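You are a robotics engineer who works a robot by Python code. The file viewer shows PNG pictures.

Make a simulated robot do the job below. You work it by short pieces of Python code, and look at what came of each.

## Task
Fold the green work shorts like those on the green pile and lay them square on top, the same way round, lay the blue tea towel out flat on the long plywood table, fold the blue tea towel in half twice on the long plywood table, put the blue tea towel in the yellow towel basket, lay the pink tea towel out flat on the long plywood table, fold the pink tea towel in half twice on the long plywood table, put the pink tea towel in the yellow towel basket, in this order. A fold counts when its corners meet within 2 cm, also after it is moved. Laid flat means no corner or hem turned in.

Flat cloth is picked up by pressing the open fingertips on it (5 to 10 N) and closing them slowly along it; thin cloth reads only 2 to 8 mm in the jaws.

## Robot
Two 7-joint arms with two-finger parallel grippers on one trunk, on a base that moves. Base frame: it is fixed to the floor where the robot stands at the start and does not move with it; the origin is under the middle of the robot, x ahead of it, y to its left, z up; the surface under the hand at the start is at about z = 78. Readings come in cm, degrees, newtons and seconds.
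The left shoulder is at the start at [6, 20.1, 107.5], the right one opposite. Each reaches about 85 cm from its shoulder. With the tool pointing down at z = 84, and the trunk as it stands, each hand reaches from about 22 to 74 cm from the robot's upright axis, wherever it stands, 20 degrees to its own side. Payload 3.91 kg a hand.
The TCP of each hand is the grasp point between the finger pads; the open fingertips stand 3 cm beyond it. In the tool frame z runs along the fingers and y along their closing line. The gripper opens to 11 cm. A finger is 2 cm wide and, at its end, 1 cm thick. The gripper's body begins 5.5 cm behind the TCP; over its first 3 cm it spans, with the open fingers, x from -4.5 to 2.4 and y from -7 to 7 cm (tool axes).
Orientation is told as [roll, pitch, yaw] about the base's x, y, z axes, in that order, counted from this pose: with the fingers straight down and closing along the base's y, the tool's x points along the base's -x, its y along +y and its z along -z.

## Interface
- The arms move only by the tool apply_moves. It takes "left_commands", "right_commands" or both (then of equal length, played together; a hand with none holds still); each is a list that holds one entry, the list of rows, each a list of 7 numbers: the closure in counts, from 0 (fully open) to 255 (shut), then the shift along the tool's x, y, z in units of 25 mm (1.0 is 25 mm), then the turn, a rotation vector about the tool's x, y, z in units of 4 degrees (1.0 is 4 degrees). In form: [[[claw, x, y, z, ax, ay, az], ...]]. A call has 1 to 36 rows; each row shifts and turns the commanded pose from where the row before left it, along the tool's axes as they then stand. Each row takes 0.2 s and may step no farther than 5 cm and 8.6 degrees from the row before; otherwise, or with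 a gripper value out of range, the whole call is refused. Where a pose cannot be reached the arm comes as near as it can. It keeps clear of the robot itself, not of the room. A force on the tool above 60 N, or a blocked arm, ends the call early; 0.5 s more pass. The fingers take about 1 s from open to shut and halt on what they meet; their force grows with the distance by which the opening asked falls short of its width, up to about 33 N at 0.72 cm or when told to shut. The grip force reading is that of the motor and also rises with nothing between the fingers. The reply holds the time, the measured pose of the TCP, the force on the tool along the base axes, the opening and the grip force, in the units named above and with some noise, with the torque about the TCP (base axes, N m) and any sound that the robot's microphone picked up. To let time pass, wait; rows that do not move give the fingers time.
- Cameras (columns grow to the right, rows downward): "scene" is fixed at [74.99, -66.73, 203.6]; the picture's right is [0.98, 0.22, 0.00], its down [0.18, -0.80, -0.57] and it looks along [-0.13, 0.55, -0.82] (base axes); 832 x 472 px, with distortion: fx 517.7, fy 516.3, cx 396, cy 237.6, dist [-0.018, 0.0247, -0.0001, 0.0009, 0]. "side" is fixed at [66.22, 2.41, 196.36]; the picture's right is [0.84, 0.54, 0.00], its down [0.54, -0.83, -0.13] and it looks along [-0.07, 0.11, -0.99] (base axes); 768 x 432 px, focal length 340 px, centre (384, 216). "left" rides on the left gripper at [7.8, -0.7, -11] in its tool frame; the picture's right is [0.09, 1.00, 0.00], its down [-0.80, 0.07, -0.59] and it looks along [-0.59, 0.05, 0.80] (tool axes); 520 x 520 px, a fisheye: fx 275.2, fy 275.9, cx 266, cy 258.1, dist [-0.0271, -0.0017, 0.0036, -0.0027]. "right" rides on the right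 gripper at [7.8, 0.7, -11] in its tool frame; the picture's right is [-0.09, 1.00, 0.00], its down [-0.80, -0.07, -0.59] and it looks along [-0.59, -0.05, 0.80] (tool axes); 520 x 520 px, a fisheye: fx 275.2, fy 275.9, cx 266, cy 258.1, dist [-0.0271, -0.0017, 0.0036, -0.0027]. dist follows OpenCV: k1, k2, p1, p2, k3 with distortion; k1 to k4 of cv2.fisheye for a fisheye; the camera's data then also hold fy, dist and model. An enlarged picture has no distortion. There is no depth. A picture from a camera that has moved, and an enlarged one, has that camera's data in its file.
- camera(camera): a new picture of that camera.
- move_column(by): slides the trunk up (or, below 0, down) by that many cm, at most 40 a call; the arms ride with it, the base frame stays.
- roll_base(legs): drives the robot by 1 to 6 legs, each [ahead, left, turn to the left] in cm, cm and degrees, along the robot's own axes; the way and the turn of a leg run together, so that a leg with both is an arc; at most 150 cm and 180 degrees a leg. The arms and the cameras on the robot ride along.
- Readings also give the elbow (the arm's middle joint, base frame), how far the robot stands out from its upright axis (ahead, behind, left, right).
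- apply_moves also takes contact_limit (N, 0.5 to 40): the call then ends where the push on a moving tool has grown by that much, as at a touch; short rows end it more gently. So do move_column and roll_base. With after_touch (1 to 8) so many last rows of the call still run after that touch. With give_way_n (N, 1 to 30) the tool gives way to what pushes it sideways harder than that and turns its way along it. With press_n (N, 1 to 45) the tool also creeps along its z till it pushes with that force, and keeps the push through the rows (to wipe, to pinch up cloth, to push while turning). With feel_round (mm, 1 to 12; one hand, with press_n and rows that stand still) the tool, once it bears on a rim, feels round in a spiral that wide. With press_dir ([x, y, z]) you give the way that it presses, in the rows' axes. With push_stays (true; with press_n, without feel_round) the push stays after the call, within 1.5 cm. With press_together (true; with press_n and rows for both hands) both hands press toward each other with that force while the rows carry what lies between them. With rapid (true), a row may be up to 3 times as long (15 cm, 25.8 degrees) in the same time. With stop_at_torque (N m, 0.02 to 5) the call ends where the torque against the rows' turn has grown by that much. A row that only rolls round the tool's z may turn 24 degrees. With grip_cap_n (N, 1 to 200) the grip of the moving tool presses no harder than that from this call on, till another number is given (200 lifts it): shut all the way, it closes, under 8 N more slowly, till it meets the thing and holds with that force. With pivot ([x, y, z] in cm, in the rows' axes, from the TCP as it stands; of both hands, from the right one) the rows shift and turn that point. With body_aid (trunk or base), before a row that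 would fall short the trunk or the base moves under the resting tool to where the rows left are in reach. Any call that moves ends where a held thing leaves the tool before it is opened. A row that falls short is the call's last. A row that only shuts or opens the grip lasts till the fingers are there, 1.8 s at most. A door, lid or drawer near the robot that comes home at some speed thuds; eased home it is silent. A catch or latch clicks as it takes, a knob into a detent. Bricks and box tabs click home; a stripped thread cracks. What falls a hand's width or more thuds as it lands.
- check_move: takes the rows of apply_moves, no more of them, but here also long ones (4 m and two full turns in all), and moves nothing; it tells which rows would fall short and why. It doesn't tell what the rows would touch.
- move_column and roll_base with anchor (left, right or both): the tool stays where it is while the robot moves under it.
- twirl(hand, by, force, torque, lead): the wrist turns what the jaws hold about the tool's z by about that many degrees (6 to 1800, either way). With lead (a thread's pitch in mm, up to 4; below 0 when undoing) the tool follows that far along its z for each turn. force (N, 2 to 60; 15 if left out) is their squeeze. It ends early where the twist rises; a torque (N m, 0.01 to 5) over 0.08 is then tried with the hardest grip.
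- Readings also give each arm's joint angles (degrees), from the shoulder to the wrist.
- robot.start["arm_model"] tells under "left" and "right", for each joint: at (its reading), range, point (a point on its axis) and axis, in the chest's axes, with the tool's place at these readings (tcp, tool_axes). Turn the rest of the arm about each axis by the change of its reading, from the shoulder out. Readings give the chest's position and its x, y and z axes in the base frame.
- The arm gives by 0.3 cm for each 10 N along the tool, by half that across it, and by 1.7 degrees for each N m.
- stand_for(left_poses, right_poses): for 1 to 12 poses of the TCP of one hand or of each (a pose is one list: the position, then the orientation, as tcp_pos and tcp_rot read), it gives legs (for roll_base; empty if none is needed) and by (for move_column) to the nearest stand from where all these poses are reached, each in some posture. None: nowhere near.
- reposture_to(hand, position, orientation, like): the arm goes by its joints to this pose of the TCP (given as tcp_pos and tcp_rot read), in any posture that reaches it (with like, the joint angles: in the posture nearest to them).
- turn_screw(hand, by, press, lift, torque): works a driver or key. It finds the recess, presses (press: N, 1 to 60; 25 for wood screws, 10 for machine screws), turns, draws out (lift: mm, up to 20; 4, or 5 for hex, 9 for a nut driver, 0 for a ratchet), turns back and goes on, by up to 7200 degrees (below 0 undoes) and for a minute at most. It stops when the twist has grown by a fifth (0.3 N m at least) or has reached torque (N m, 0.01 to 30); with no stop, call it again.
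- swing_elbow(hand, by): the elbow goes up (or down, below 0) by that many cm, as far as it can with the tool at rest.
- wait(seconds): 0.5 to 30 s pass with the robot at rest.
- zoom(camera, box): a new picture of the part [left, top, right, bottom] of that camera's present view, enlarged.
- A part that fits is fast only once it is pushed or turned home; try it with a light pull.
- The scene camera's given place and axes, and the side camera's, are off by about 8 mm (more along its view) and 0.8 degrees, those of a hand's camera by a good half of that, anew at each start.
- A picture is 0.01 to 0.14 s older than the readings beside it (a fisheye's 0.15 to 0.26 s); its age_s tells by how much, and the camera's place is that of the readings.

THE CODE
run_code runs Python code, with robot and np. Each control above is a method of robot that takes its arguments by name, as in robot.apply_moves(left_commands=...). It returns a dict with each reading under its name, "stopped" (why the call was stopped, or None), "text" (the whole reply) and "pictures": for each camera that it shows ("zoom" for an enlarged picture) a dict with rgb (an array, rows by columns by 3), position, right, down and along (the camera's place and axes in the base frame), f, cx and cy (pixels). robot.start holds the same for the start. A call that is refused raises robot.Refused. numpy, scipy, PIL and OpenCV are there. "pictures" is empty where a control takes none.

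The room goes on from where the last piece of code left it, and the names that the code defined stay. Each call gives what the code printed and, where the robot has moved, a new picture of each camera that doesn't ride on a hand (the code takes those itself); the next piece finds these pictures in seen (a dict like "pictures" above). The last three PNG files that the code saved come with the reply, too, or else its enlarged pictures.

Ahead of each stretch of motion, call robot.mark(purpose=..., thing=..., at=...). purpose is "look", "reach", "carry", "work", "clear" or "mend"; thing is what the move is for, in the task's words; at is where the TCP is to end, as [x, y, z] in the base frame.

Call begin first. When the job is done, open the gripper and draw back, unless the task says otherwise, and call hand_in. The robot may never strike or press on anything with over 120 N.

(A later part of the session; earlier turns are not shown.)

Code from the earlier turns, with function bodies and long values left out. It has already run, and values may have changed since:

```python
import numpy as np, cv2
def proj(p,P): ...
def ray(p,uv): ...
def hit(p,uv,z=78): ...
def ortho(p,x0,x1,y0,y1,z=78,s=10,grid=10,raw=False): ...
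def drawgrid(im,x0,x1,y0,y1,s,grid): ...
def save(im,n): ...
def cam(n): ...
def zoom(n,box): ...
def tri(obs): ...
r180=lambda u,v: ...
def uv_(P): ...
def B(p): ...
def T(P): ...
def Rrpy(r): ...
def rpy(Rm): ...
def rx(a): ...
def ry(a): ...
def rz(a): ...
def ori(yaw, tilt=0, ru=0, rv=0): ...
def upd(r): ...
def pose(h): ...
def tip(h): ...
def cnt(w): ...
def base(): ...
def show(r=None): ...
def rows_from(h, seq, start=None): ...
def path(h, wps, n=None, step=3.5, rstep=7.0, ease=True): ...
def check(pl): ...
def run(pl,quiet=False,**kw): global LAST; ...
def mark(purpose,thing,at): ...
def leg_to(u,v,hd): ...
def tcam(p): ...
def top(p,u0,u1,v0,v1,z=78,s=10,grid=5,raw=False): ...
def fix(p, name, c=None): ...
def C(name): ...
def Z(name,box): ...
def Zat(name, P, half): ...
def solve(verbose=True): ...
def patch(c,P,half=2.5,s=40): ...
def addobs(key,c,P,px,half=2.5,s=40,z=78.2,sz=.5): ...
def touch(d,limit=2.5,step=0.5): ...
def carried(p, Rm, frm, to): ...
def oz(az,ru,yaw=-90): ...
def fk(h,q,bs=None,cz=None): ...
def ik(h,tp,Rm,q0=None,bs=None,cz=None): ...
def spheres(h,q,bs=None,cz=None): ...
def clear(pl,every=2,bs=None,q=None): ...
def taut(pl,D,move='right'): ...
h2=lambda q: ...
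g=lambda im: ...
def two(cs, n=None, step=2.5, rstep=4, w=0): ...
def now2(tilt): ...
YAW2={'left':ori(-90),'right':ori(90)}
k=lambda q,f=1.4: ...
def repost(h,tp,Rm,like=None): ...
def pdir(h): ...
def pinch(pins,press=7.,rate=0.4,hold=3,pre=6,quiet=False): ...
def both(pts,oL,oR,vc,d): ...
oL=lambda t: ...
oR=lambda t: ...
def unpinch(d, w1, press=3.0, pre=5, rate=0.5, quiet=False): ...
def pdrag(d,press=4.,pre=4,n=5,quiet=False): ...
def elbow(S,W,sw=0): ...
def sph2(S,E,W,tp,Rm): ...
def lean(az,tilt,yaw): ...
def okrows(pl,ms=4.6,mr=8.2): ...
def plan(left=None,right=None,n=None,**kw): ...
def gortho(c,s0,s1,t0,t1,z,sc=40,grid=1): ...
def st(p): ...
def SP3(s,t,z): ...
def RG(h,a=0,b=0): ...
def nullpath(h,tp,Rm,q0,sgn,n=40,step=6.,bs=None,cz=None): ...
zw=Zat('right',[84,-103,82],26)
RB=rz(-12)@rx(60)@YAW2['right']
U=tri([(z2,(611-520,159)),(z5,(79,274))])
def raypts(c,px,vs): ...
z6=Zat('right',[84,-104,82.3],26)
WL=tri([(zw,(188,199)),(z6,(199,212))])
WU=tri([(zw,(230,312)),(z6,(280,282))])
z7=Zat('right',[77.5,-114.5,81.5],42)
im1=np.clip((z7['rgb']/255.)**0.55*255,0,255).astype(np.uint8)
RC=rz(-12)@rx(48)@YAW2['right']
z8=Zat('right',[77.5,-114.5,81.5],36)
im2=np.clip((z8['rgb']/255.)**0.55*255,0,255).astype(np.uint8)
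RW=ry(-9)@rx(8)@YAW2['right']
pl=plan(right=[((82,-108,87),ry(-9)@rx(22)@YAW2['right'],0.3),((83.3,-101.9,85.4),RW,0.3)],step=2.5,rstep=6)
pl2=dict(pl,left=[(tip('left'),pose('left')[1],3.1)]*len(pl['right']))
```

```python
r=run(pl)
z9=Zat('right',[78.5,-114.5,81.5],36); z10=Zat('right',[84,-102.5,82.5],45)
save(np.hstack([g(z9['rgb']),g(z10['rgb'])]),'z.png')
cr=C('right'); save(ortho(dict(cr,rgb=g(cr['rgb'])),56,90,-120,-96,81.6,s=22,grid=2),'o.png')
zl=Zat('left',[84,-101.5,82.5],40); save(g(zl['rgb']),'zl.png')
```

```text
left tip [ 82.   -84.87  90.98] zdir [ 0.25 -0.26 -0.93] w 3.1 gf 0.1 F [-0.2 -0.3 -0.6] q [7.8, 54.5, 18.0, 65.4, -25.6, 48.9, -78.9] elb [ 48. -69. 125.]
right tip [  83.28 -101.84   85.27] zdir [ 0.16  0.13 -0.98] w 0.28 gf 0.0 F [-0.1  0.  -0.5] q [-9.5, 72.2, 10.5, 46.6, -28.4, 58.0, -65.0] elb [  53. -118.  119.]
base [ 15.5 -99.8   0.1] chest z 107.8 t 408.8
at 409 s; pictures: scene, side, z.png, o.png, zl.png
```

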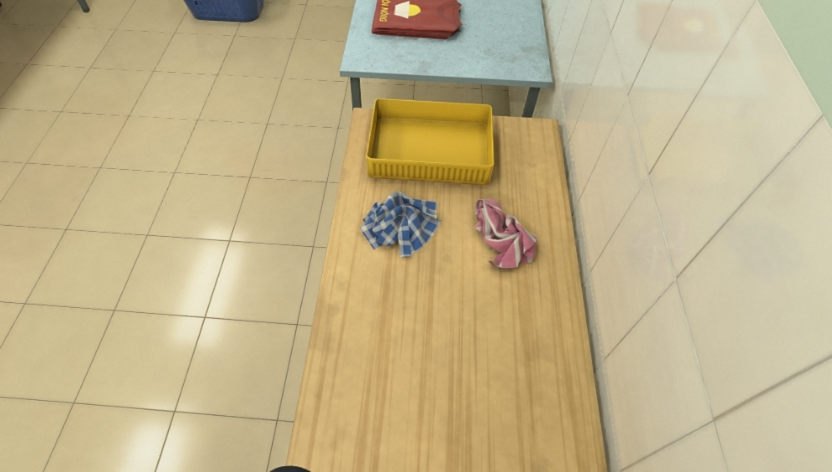

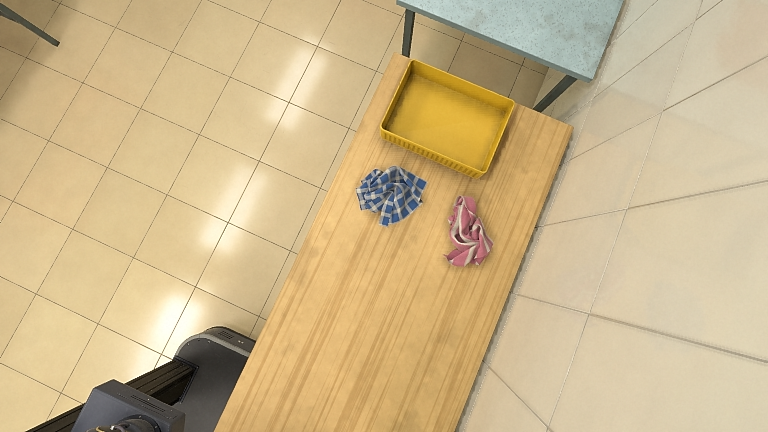

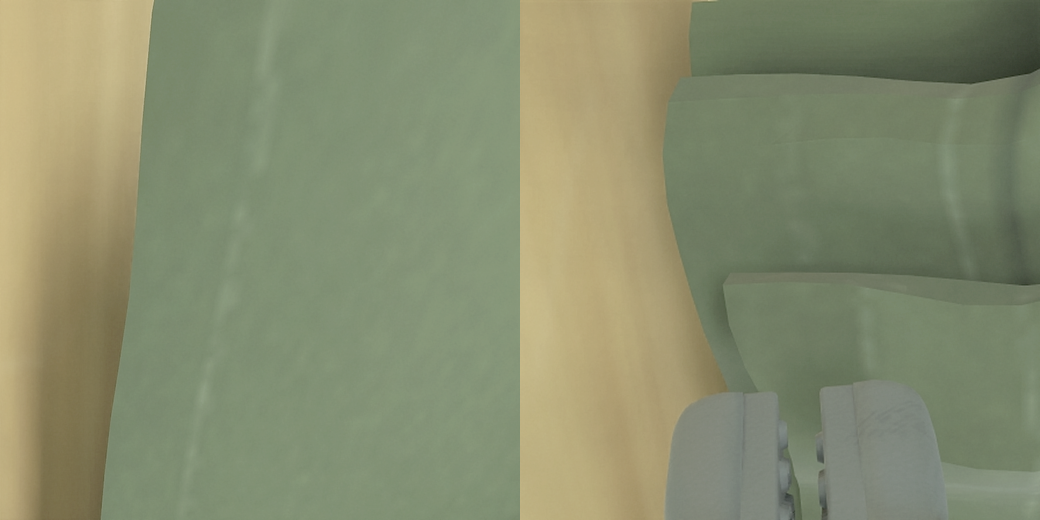

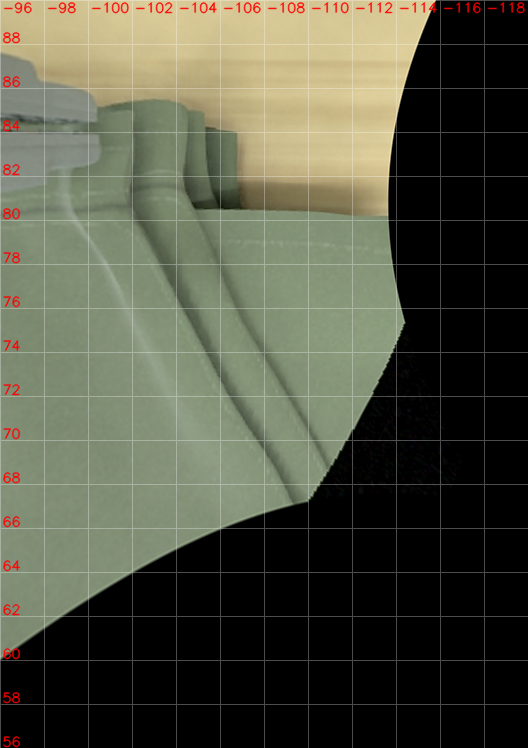

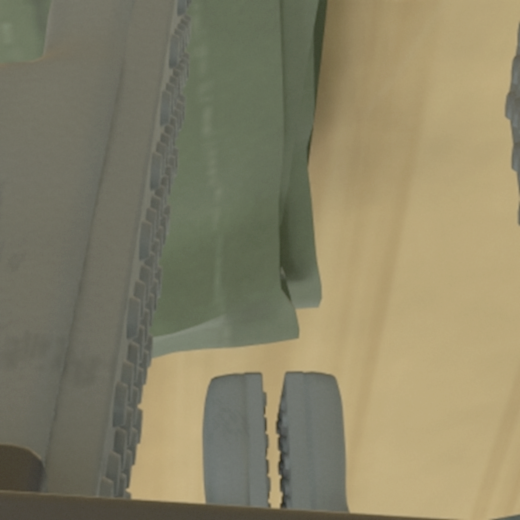

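```python
print('upper tip',tri([(zw,(230,312)),(z6,(280,282)),(z10,(210,273))]))
print('lower tip',tri([(zw,(188,199)),(z6,(199,212)),(z10,(162,76))]))
print('upper ridge end',tri([(z6,(261,337)),(zl,(297,338))]))
print('lower ridge end',tri([(z6,(242,285)),(zl,(320,306))]))
print('ridge at u~82',tri([(z6,(440,359)),(z10,(490,472))]))
```

```text
upper tip (array([  84.46345329, -102.53038455,   82.57969118]), [0.14, 0.24, 0.16])
lower tip (array([  85.12601446, -104.324494  ,   81.37518343]), [0.15, 0.14, 0.06])
upper ridge end (array([  84.51319575, -103.17465312,   83.43608772]), [0.05, 0.05])
lower ridge end (array([  84.98073106, -103.0818098 ,   82.65670005]), [0.27, 0.27])
ridge at u~82 (array([  81.60028622, -101.04537932,   84.0624227 ]), [0.21, 0.21])
at 409 s; pictures: none, as the robot has not moved
```

```python
RW=ry(-8)@rx(3)@YAW2['right']
mark('work','green work shorts: square the waist corner',[83.6,-103.4,81])
pl=plan(right=[((83.1,-101.3,83.9),RW,0.3)],n=3); run(pl,quiet=True)
r=touch({'right':(83.0,-101.0,80.2)},limit=1.5)
z10=Zat('right',[84,-102.5,81.5],50); zl=Zat('left',[84,-101.5,81.5],40); save(np.hstack([g(z10['rgb']),g(zl['rgb'])]),'z.png')
```

```text
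STOPPED: stopped in row 6 (right hand): the force on the tool changed by as much as was asked; the commanded pose now lies on the row's line, as far along as the tool got
left tip [ 82.02 -84.86  90.96] zdir [ 0.25 -0.26 -0.93] w 3.1 gf 0.1 F [-0.3 -0.1 -0.6] q [7.8, 54.6, 18.0, 65.4, -25.6, 49.0, -78.9] elb [ 48. -69. 125.]
right tip [  83.16 -101.2    82.23] zdir [ 0.14  0.05 -0.99] w 0.28 gf 0.1 F [-0.1  0.2  0.6] q [-12.0, 77.6, 7.8, 41.7, -30.2, 60.2, -63.3] elb [  54. -116.  117.]
base [ 15.5 -99.8   0.1] chest z 107.79 t 411.3
at 411 s; pictures: scene, side, z.png
```

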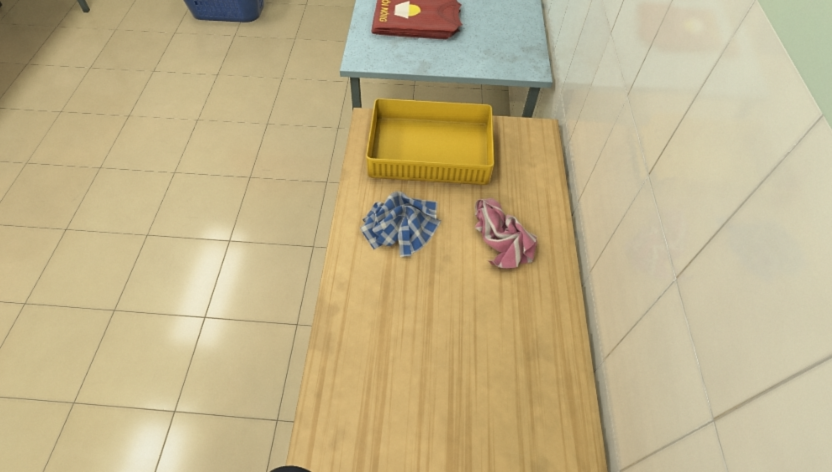

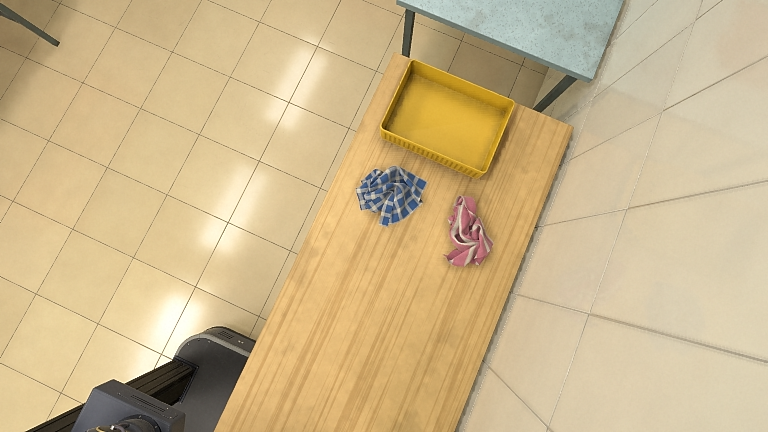

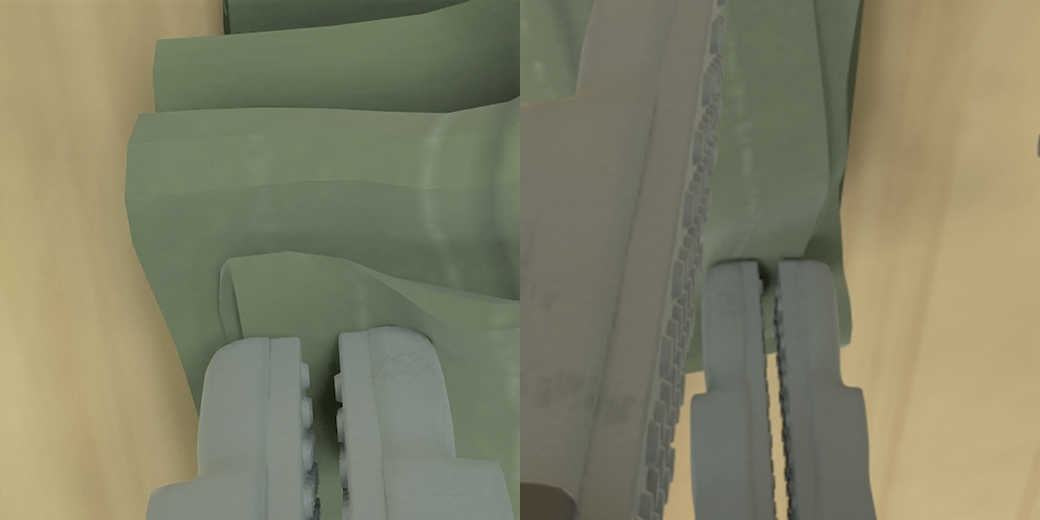

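```python
r=pdrag({'right':(0.9,-2.4,0)},press=2.2,pre=3,n=6)
z10=Zat('right',[84.5,-103.5,81.5],50); zl=Zat('left',[84,-101.5,81.5],40); save(np.hstack([g(z10['rgb']),g(zl['rgb'])]),'z.png')
```

```text
left tip [ 82.   -84.85  90.97] zdir [ 0.25 -0.26 -0.93] w 3.1 gf 0.0 F [-0.2 -0.2 -0.5] q [7.8, 54.6, 18.0, 65.4, -25.6, 49.0, -78.9] elb [ 48. -69. 125.]
right tip [  83.94 -103.42   82.06] zdir [ 0.13  0.06 -0.99] w 0.28 gf 0.7 F [-1.   2.2  2.4] q [-9.7, 77.5, 8.1, 40.7, -29.9, 60.5, -66.0] elb [  54. -117.  117.]
base [ 15.5 -99.8   0.1] chest z 107.8 t 413.5
at 414 s; pictures: scene, side, z.png
```

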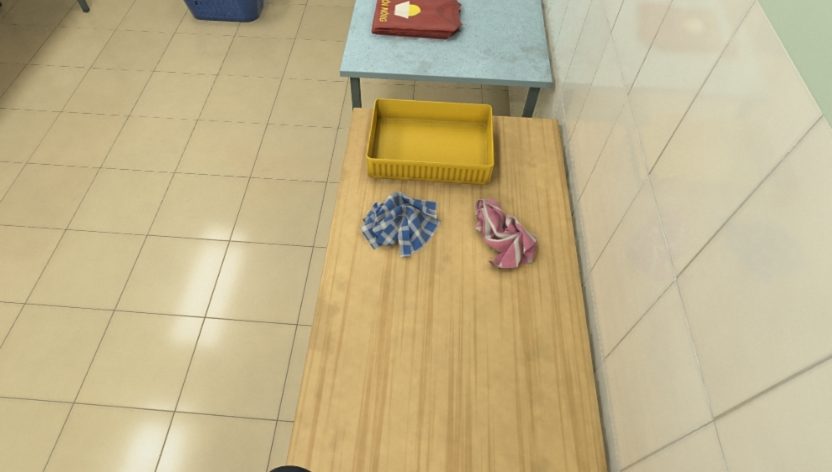

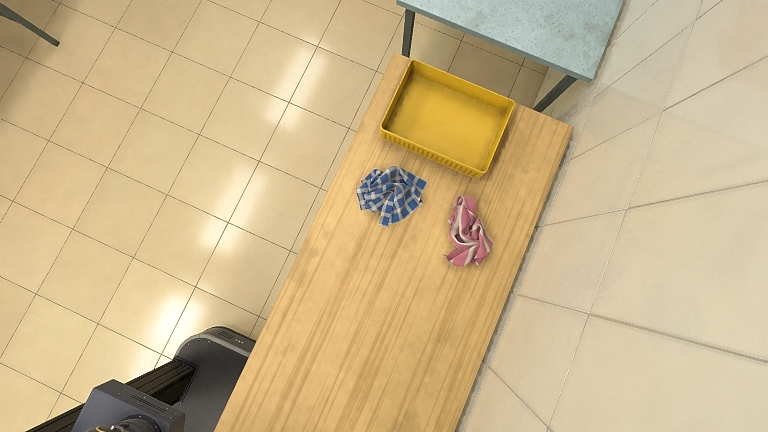

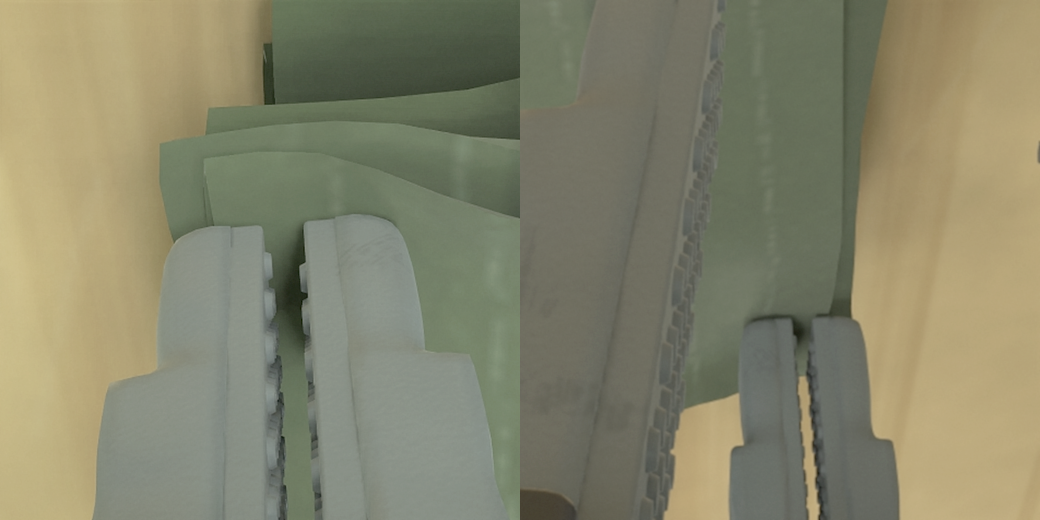

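```python
p=tip('right')
mark('clear','green work shorts',[81,-110,89])
pl=plan(right=[(p+[0,0,3.2],None,0.3)],n=4); run(pl,quiet=True)
za=Zat('right',[84.5,-103.5,82],45)
pl=plan(right=[((80.5,-111,89),ry(-9)@rx(34)@YAW2['right'],4.5)],step=2.5,rstep=6); r=run(pl)
zb=Zat('right',[84.5,-103.5,82],32); zc=Zat('right',[78.5,-114.5,81.5],40); zl=Zat('left',[84,-101.5,81.5],40)
save(np.vstack([np.hstack([g(za['rgb']),g(zb['rgb'])]),np.hstack([g(zc['rgb']),g(zl['rgb'])])]),'z.png')
cr=C('right'); save(g(cr['rgb']),'r.png')
```

```text
left tip [ 82.01 -84.92  90.98] zdir [ 0.25 -0.26 -0.93] w 3.1 gf 0.0 F [-0.1  0.  -0.5] q [7.8, 54.6, 18.0, 65.4, -25.6, 49.0, -78.9] elb [ 48. -69. 125.]
right tip [  80.54 -111.03   89.04] zdir [ 0.13  0.56 -0.82] w 4.59 gf 0.1 F [-1.  -0.3 -2.7] q [17.8, 61.4, 29.0, 61.5, -13.4, 54.0, -91.1] elb [  50. -134.  120.]
base [ 15.5 -99.8   0.1] chest z 107.8 t 417.2
at 417 s; pictures: scene, side, z.png, r.png
```

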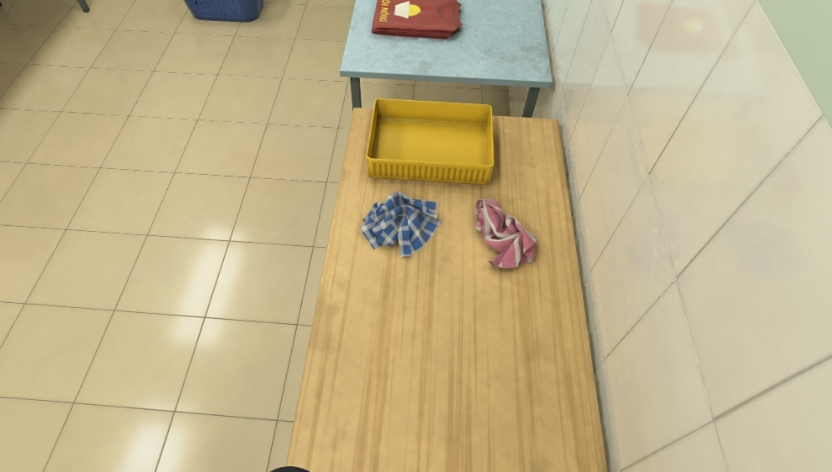

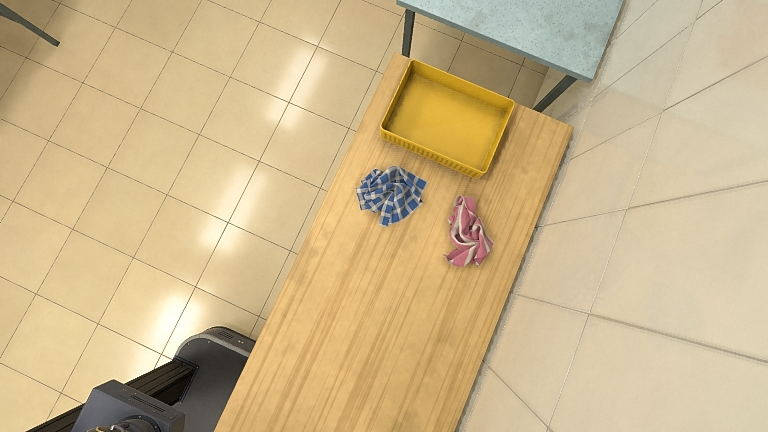

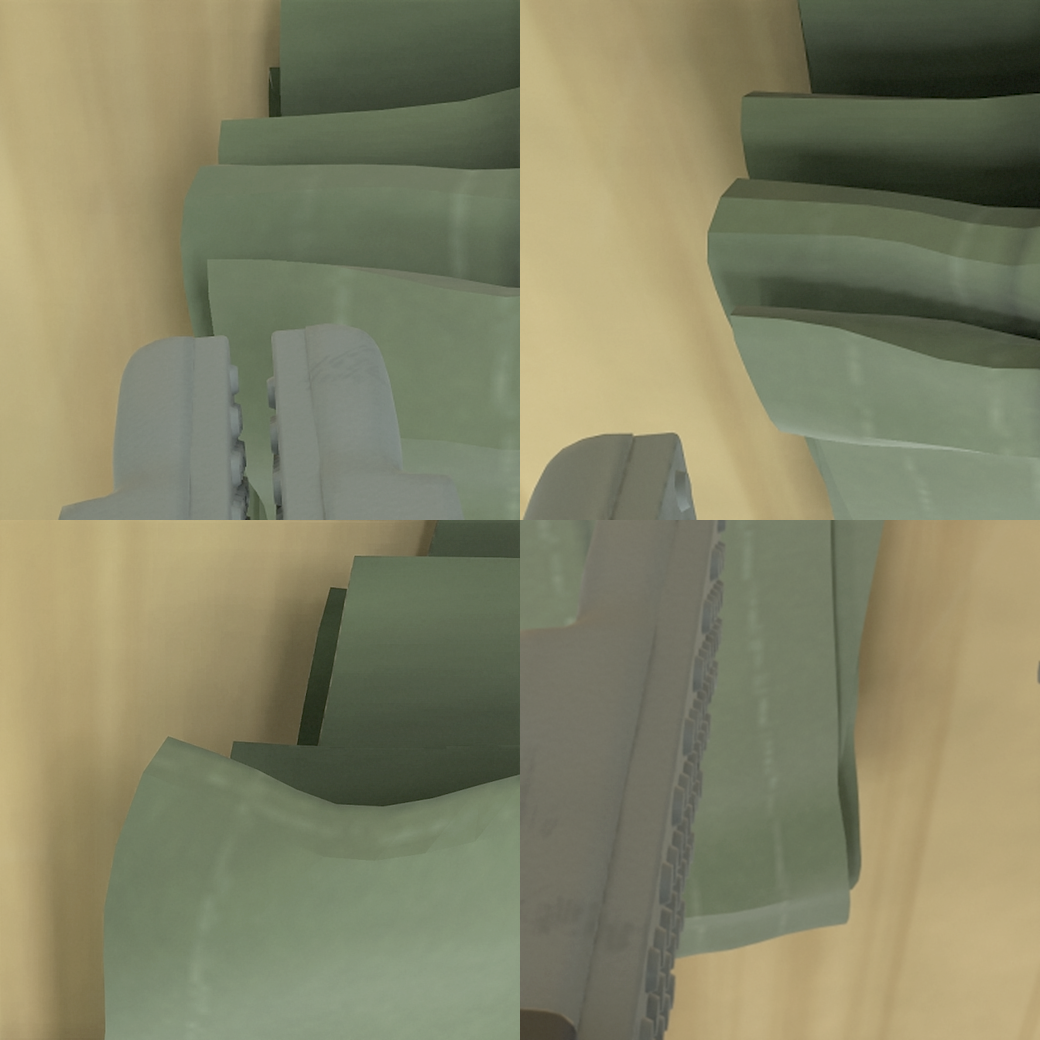

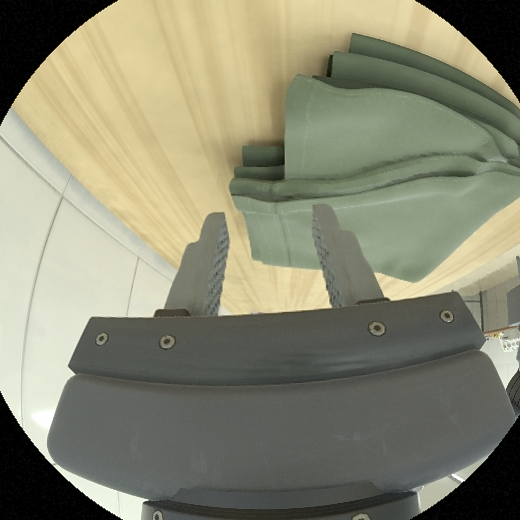

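```python
a=tri([(za,(208,260)),(zb,(212,313))]); b=tri([(za,(200,166)),(zb,(217,180))]); print('waist upper',a,'lower',b,np.linalg.norm(a[0]-b[0]))
print('ref waist',tri([(za,(221,121)),(zb,(223,95))]))
a=tri([(z8,(37,272)),(zc,(168,217))]); print('hem upper',a, np.linalg.norm(a[0]-[79.1,-114.45,81.48]))
print('ref hem',tri([(z8,(125,170)),(zc,(233,222))]))
```

```text
waist upper (array([  84.94320563, -104.30214127,   83.08893194]), [0.03, 0.03]) lower (array([  85.14827964, -104.63938804,   81.42007473]), [0.06, 0.06]) 1.7148979915016194
ref waist (array([  85.13985226, -104.71056453,   80.23025323]), [0.03, 0.03])
hem upper (array([  79.53213476, -115.64908148,   81.50049288]), [0.03, 0.03]) 1.2747379335743714
ref hem (array([  78.6462831 , -114.67896262,   80.04811213]), [0.03, 0.03])
at 417 s; pictures: none, as the robot has not moved
```

```python
RW2=ry(-8)@rx(28)@YAW2['right']
mark('work','green work shorts: pat the waist corner down',[84.2,-104.2,81.3])
pl=plan(right=[((83.8,-105.2,86),RW2,0.3),((84.1,-104.2,83.9),RW2,0.3)],n=8); run(pl,quiet=True)
r=touch({'right':(84.1,-104.3,80.6)},limit=4.,step=0.6)
za=Zat('right',[84.5,-104.5,81.5],45)
p=tip('right')
mark('clear','green work shorts',[81,-110,89])
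pl=plan(right=[(p+[0,-0.5,3.6],None,0.3)],n=4); run(pl,quiet=True)
zb=Zat('right',[84.5,-104.2,82],40); zl=Zat('left',[84,-101.5,81.5],40)
save(np.hstack([g(za['rgb']),g(zb['rgb']),g(zl['rgb'])]),'z.png')
for P in([84.94,-104.3,83.09],[85.15,-104.64,81.42]): print(proj(zb,P)+[520,0])
```

```text
STOPPED: stopped in row 6 (right hand): the force on the tool changed by as much as was asked; the commanded pose now lies on the row's line, as far along as the tool got
left tip [ 82.02 -84.9   90.96] zdir [ 0.25 -0.26 -0.93] w 3.1 gf 0.0 F [-0.3  0.2 -0.2] q [7.8, 54.6, 18.0, 65.4, -25.6, 49.0, -78.9] elb [ 48. -69. 125.]
right tip [  84.16 -104.23   81.97] zdir [ 0.12  0.47 -0.87] w 0.28 gf 0.0 F [-0.2 -0.6 -0.7] q [6.4, 75.8, 23.3, 45.7, -17.4, 53.5, -85.5] elb [  54. -126.  114.]
base [ 15.5 -99.8   0.1] chest z 107.79 t 421.1
[728.41140418 356.96319031]
[720.81325345 207.04459155]
at 422 s; pictures: scene, side, z.png
```

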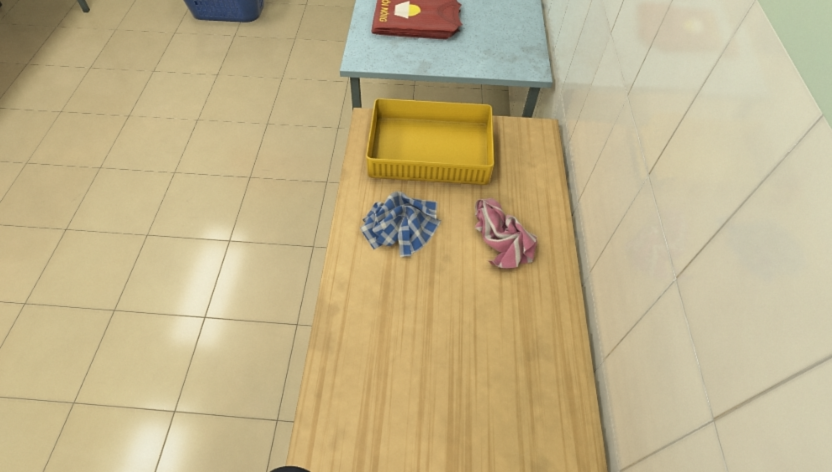

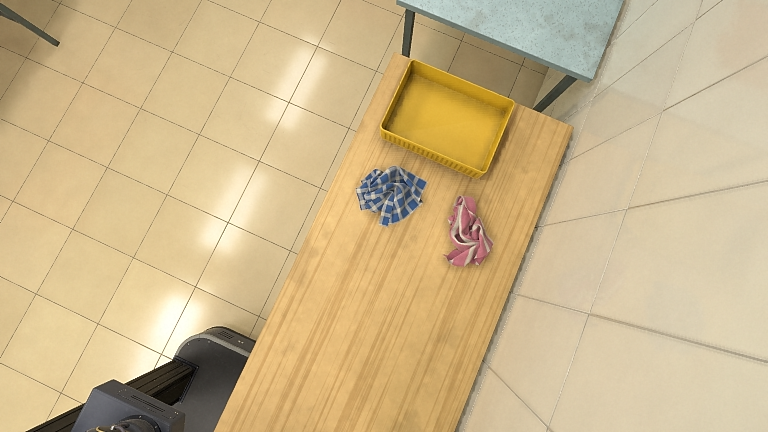

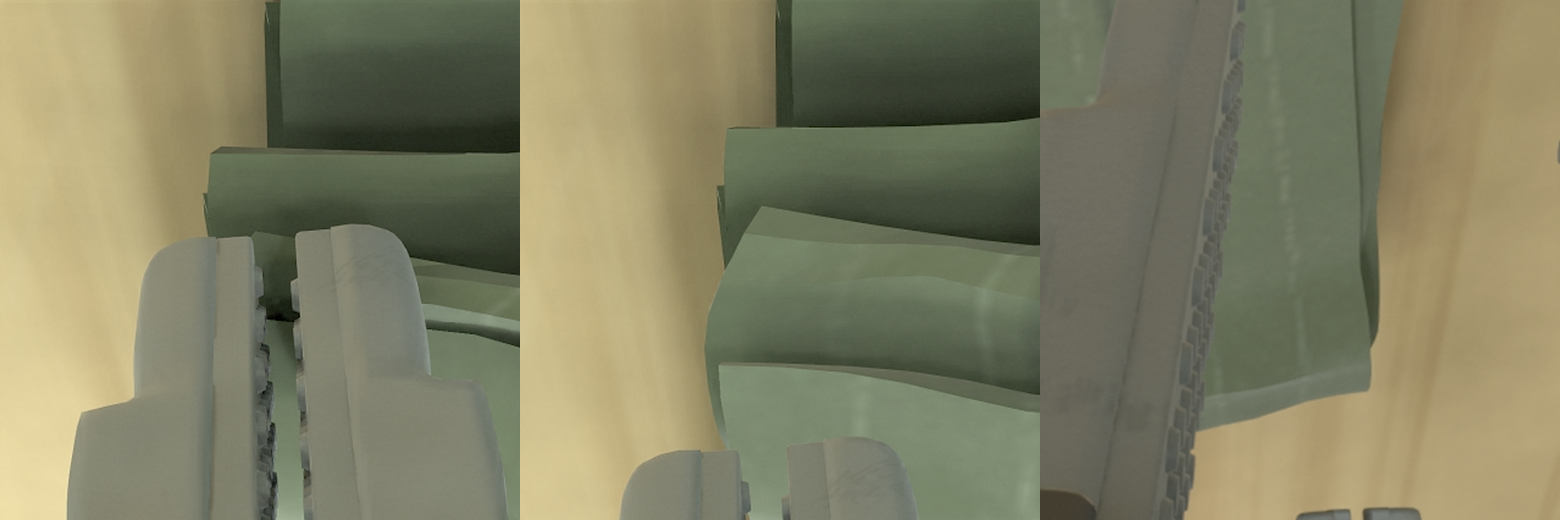

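```python
pl=plan(right=[((82.5,-110.5,85.5),rz(-8)@ry(-5)@rx(55)@YAW2['right'],5.)],step=2.5,rstep=6); print(check(pl)['text'][:100]); r=run(pl)
zc=Zat('right',[84,-104.2,82],34); save(np.clip((cv2.resize(zc['rgb'],None,fx=1.5,fy=1.5,interpolation=cv2.INTER_CUBIC)/255.)**0.6*255,0,255).astype(np.uint8),'z.png'); print(zc['position'])
```

```text
7 rows: every row is in reach
every row is in reach
left tip [ 82.01 -84.93  90.99] zdir [ 0.25 -0.26 -0.93] w 3.1 gf 0.1 F [-0.2  0.  -0.2] q [7.8, 54.6, 18.0, 65.4, -25.6, 49.0, -78.9] elb [ 48. -69. 125.]
right tip [  82.45 -110.48   85.51] zdir [ 0.16  0.8  -0.57] w 4.99 gf 0.0 F [-1.6 -0.5 -4.2] q [27.9, 75.0, 39.7, 52.6, -2.9, 56.0, -100.6] elb [  50. -137.  111.]
base [ 15.5 -99.8   0.1] chest z 107.8 t 424.2
[  80.03256528 -125.08887061   86.87341593]
at 424 s; pictures: scene, side, z.png
```

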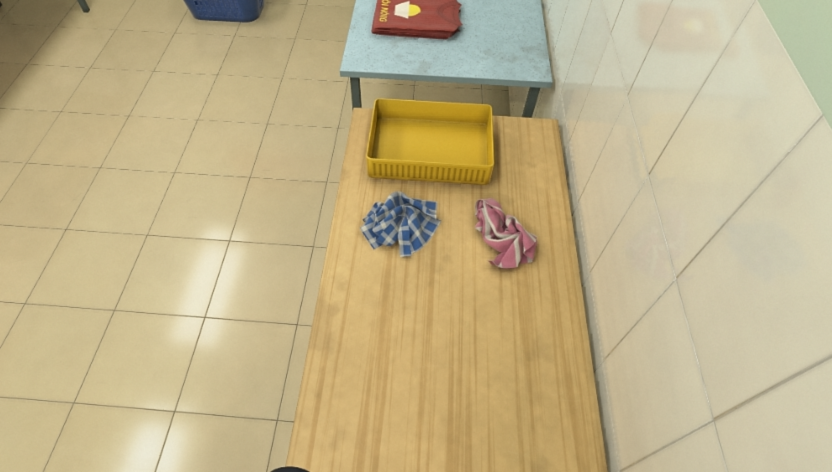

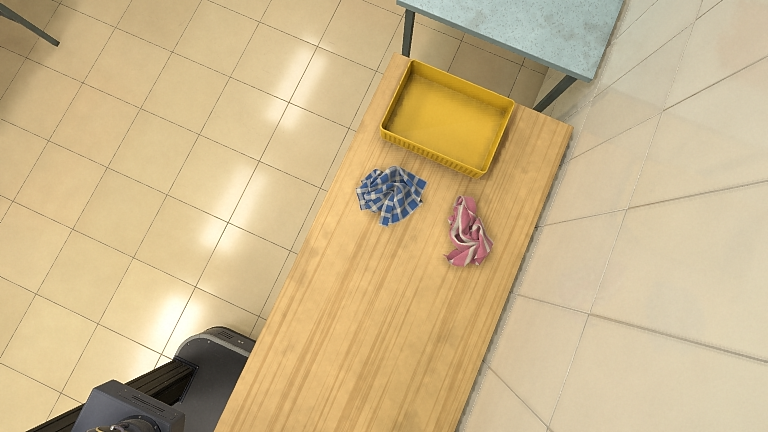

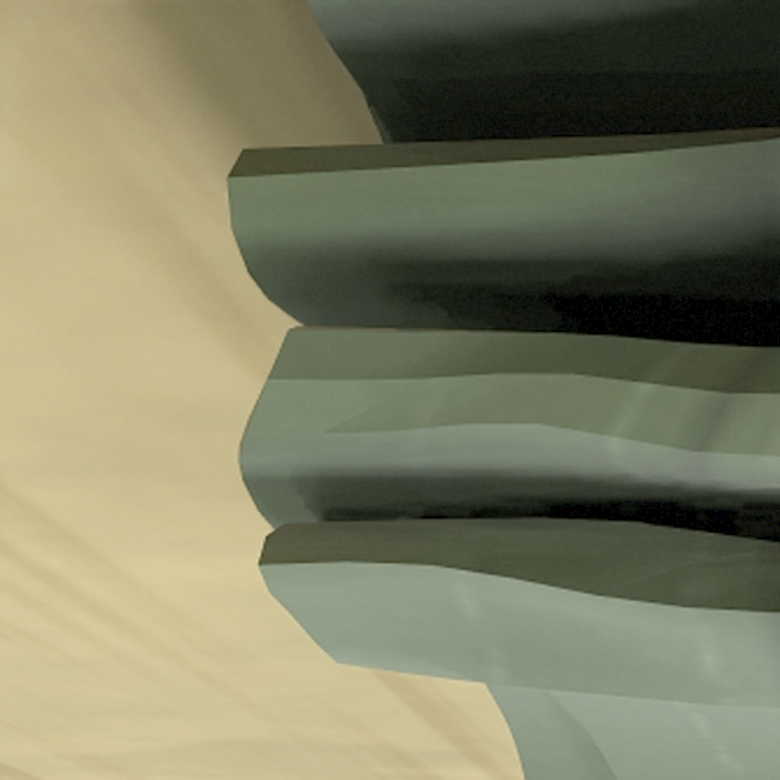

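```python
a1=tri([(zb,(200,367)),(zc,(260/1.5,565/1.5))]); b1=tri([(zb,(224,233)),(zc,(268/1.5,380/1.5))]); b0=tri([(zb,(242,207)),(zc,(290/1.5,328/1.5))])
print(a1,b1,b0); print(np.linalg.norm(a1[0]-b1[0]),np.linalg.norm(a1[0]-b0[0]))
```

```text
(array([  85.05382362, -104.02764312,   83.00794192]), [0.01, 0.01]) (array([  84.85434215, -104.67918321,   81.80600061]), [0.01, 0.01]) (array([  84.69946055, -104.66212288,   81.43738504]), [0.02, 0.02])
1.3816512838634547 1.730545192487924
at 424 s; pictures: none, as the robot has not moved
```

```python
cl=C('left'); cr=C('right')
zl=Z('left',[10,130,290,330]); zr=Z('right',[215,110,515,300])
save(np.hstack([g(zl['rgb']),g(zr['rgb'])])[::-1,::-1].copy(),'z.png')
save(ortho(dict(cl,rgb=g(cl['rgb'])),52,92,-122,-80,82,s=14,grid=2),'o.png')
```

```text
at 424 s; pictures: z.png, o.png
```

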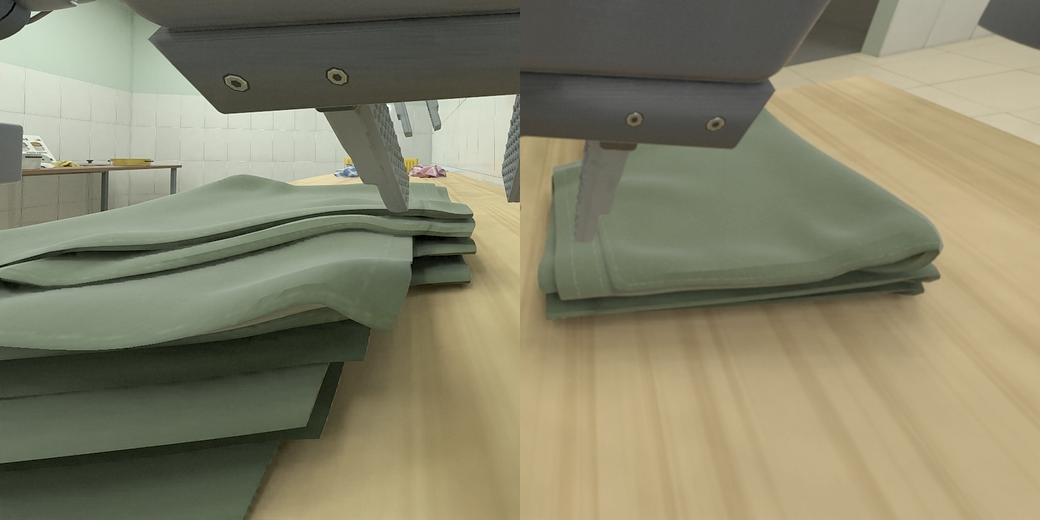

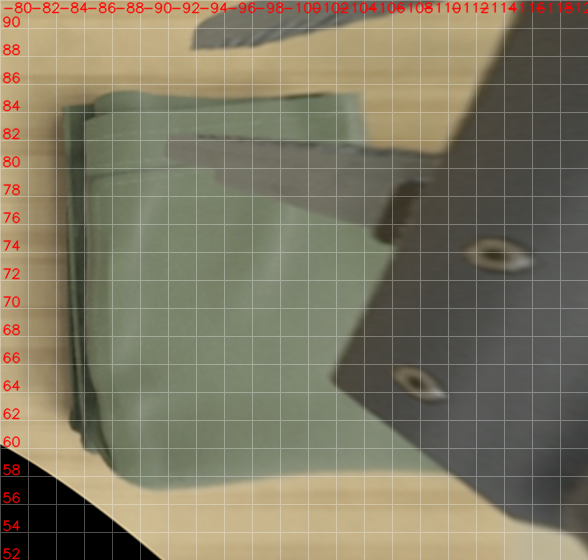

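```python
bs=Zat('side',[58,14,79],70); bc=Zat('scene',[58,14,79],75)
save(cv2.resize(g(bs['rgb']),None,fx=1.8,fy=1.8,interpolation=cv2.INTER_CUBIC),'a.png'); save(cv2.resize(g(bc['rgb']),None,fx=1.8,fy=1.8,interpolation=cv2.INTER_CUBIC),'b.png')
save(np.hstack([ortho(dict(bs,rgb=g(bs['rgb'])),43,73,-1,29,79,s=26,grid=2),ortho(dict(bc,rgb=g(bc['rgb'])),43,73,-1,29,79,s=26,grid=2)]),'o.png')
```

```text
at 424 s; pictures: a.png, b.png, o.png
```

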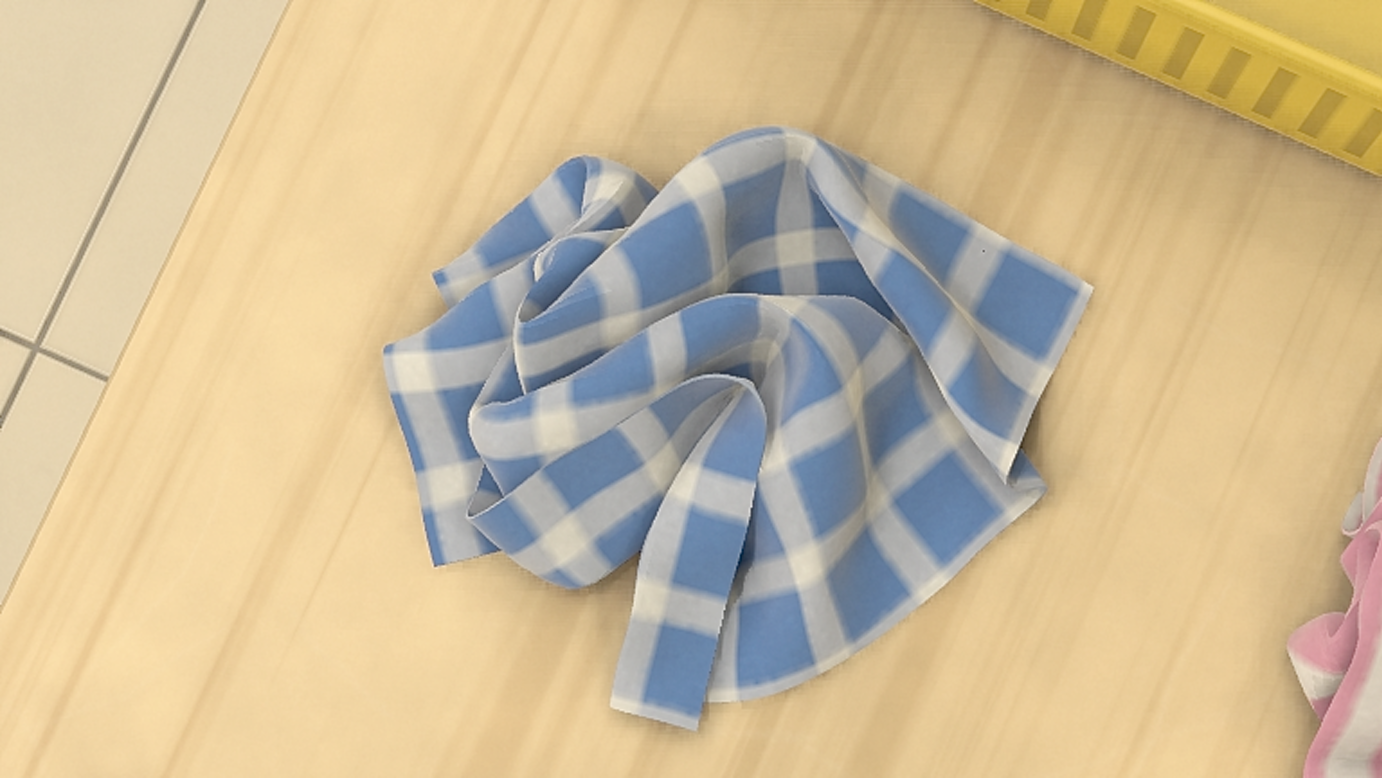

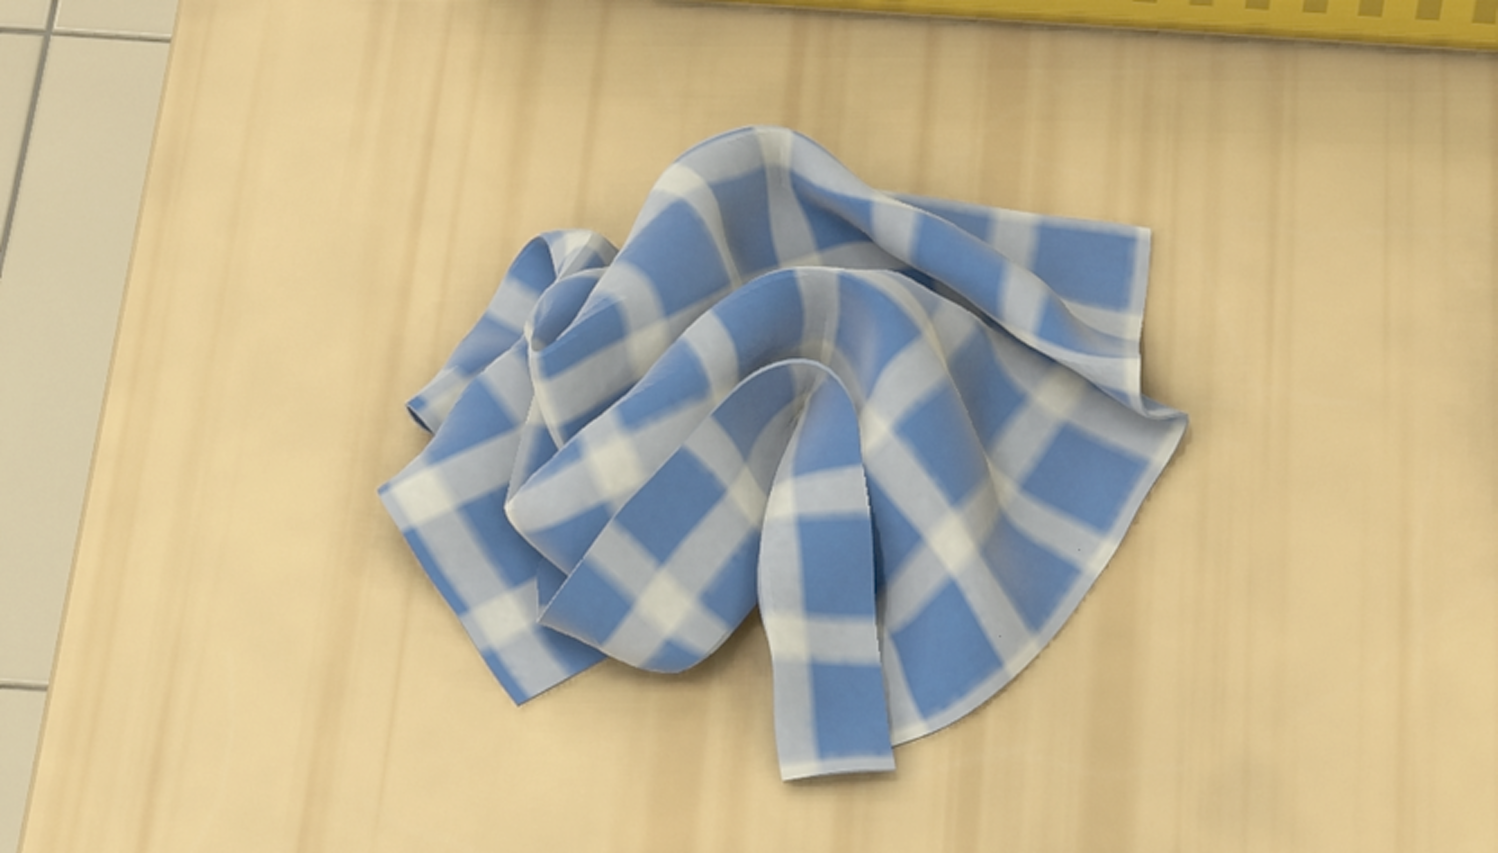

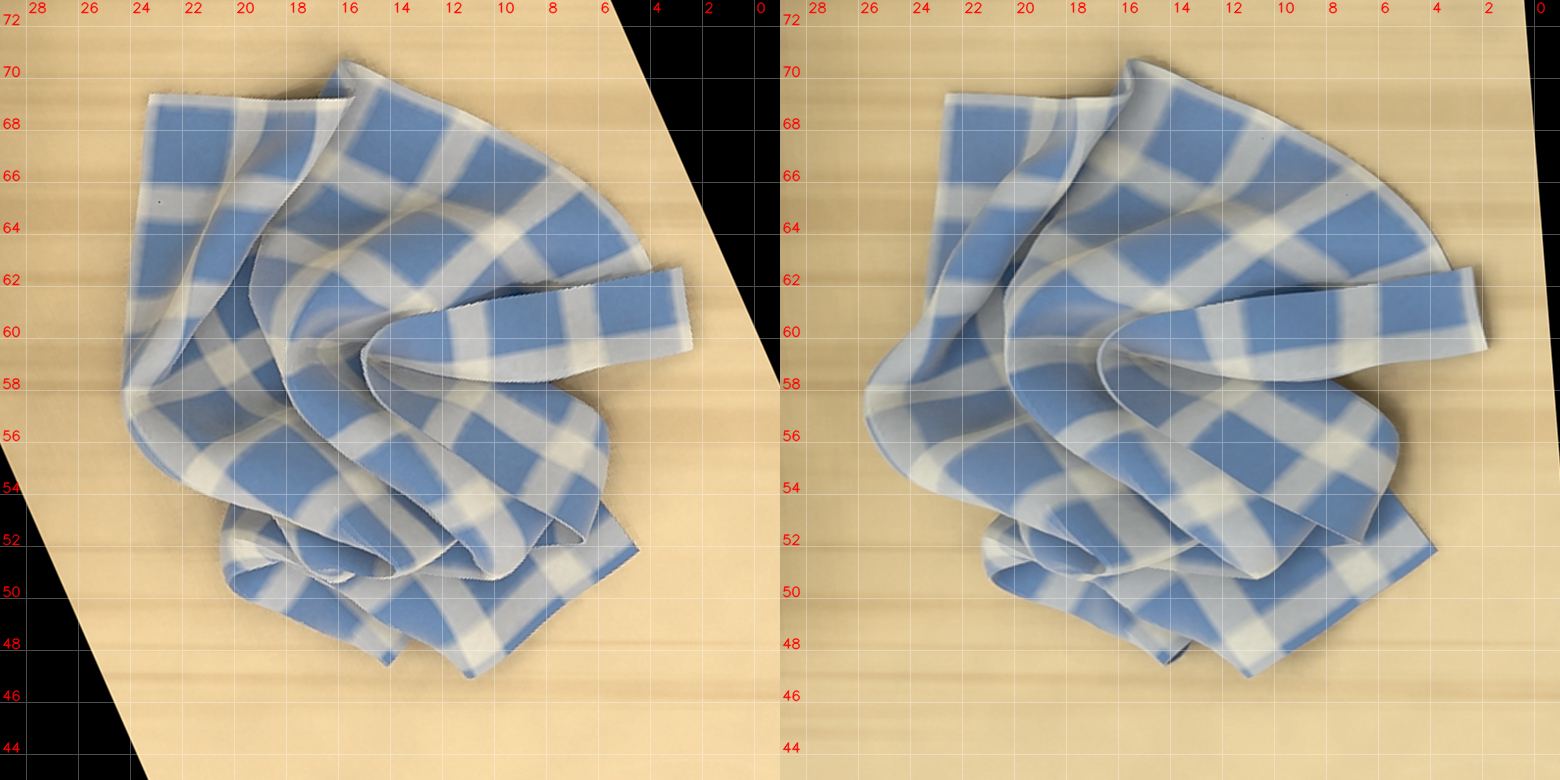

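```python
def t2(a,b,s=1.8): 
    P,e=tri([(bs,(a[0]/s,a[1]/s)),(bc,(b[0]/s,b[1]/s))]); return np.round(P,2),e
for n,a,b in[('A',(1093,286),(1151,228)),('B',(698,730),(895,769)),('Bfold',(611,706),(783,779)),('B stripe1 edge',(722,636),(879,665)),('B stripe1 in',(634,608),(775,660)),('B stripe2 edge',(752,520),(868,513)),('C',(434,567),(518,706)),('Cfold',(385,348),(378,490)),('D?',(434,272),(406,406)),('zig',(468,517),(540,622)),('lower edge',(709,701),(893,746))]: print(n,*t2(a,b))
```

```text
A [69.45 23.57 77.82] [0.04, 0.04]
B [62.76  2.91 78.17] [0.01, 0.01]
Bfold [59.57  2.46 77.95] [0.0, 0.0]
B stripe1 edge [62.15  6.32 78.36] [0.06, 0.06]
B stripe1 in [59.02  5.91 78.89] [0.06, 0.06]
B stripe2 edge [61.53 10.3  80.33] [0.06, 0.06]
C [51.71  4.51 77.73] [0.01, 0.01]
Cfold [46.98 10.91 79.08] [0.01, 0.01]
D? [47.42 14.19 78.87] [0.0, 0.0]
zig [52.23  6.49 79.21] [0.01, 0.01]
lower edge [62.67  4.08 77.57] [0.03, 0.03]
at 424 s; pictures: none, as the robot has not moved
```

```python
S3=(10.,-20.,0.); b0=base()
pA=np.array([66.7,22.6,87.]); RA_=ori(-90)
qL,RLq=carried(pA,RA_,b0,S3); qR,RRq=carried([62,-40,100],rx(55)@YAW2['right'],b0,S3)
mark('reach','blue tea towel: far corner',pA)
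pl=plan(left=[(tip('left')+[-3,8,1],None,3.1),(qL,RLq,3.1)],right=[(tip('right')+[-3,-2,6],None,5.),(qR,RRq,6.)],step=3.5,rstep=6)
print(len(pl['left']),check(pl)['text'][:200]); r=run(pl,quiet=True)
r=upd(robot.roll_base(legs=[leg_to(*S3)])); show(r)
cl=C('left'); save(g(cl['rgb']),'l.png'); save(ortho(dict(cl,rgb=g(cl['rgb'])),56,76,12,30,78.15,s=32,grid=1),'o.png')
```

```text
11 rows: every row is in reach
11 every row is in reach
left tip [66.39 22.04 86.99] zdir [ 0.01 -0.   -1.  ] w 3.1 gf 0.1 F [-0.1 -0.2 -0.4] q [27.0, 49.3, 10.9, 63.7, -30.3, 63.2, -97.7] elb [ 38.  18. 124.]
right tip [ 61.73 -40.37  99.96] zdir [ 0.    0.82 -0.57] w 5.98 gf 0.0 F [-1.3 -1.2 -4. ] q [46.8, 46.2, 46.6, 79.7, 3.1, 70.5, -100.2] elb [ 32. -65. 124.]
base [  9.8 -20.6   0.1] chest z 107.8 t 431.7
at 432 s; pictures: scene, side, l.png, o.png
```

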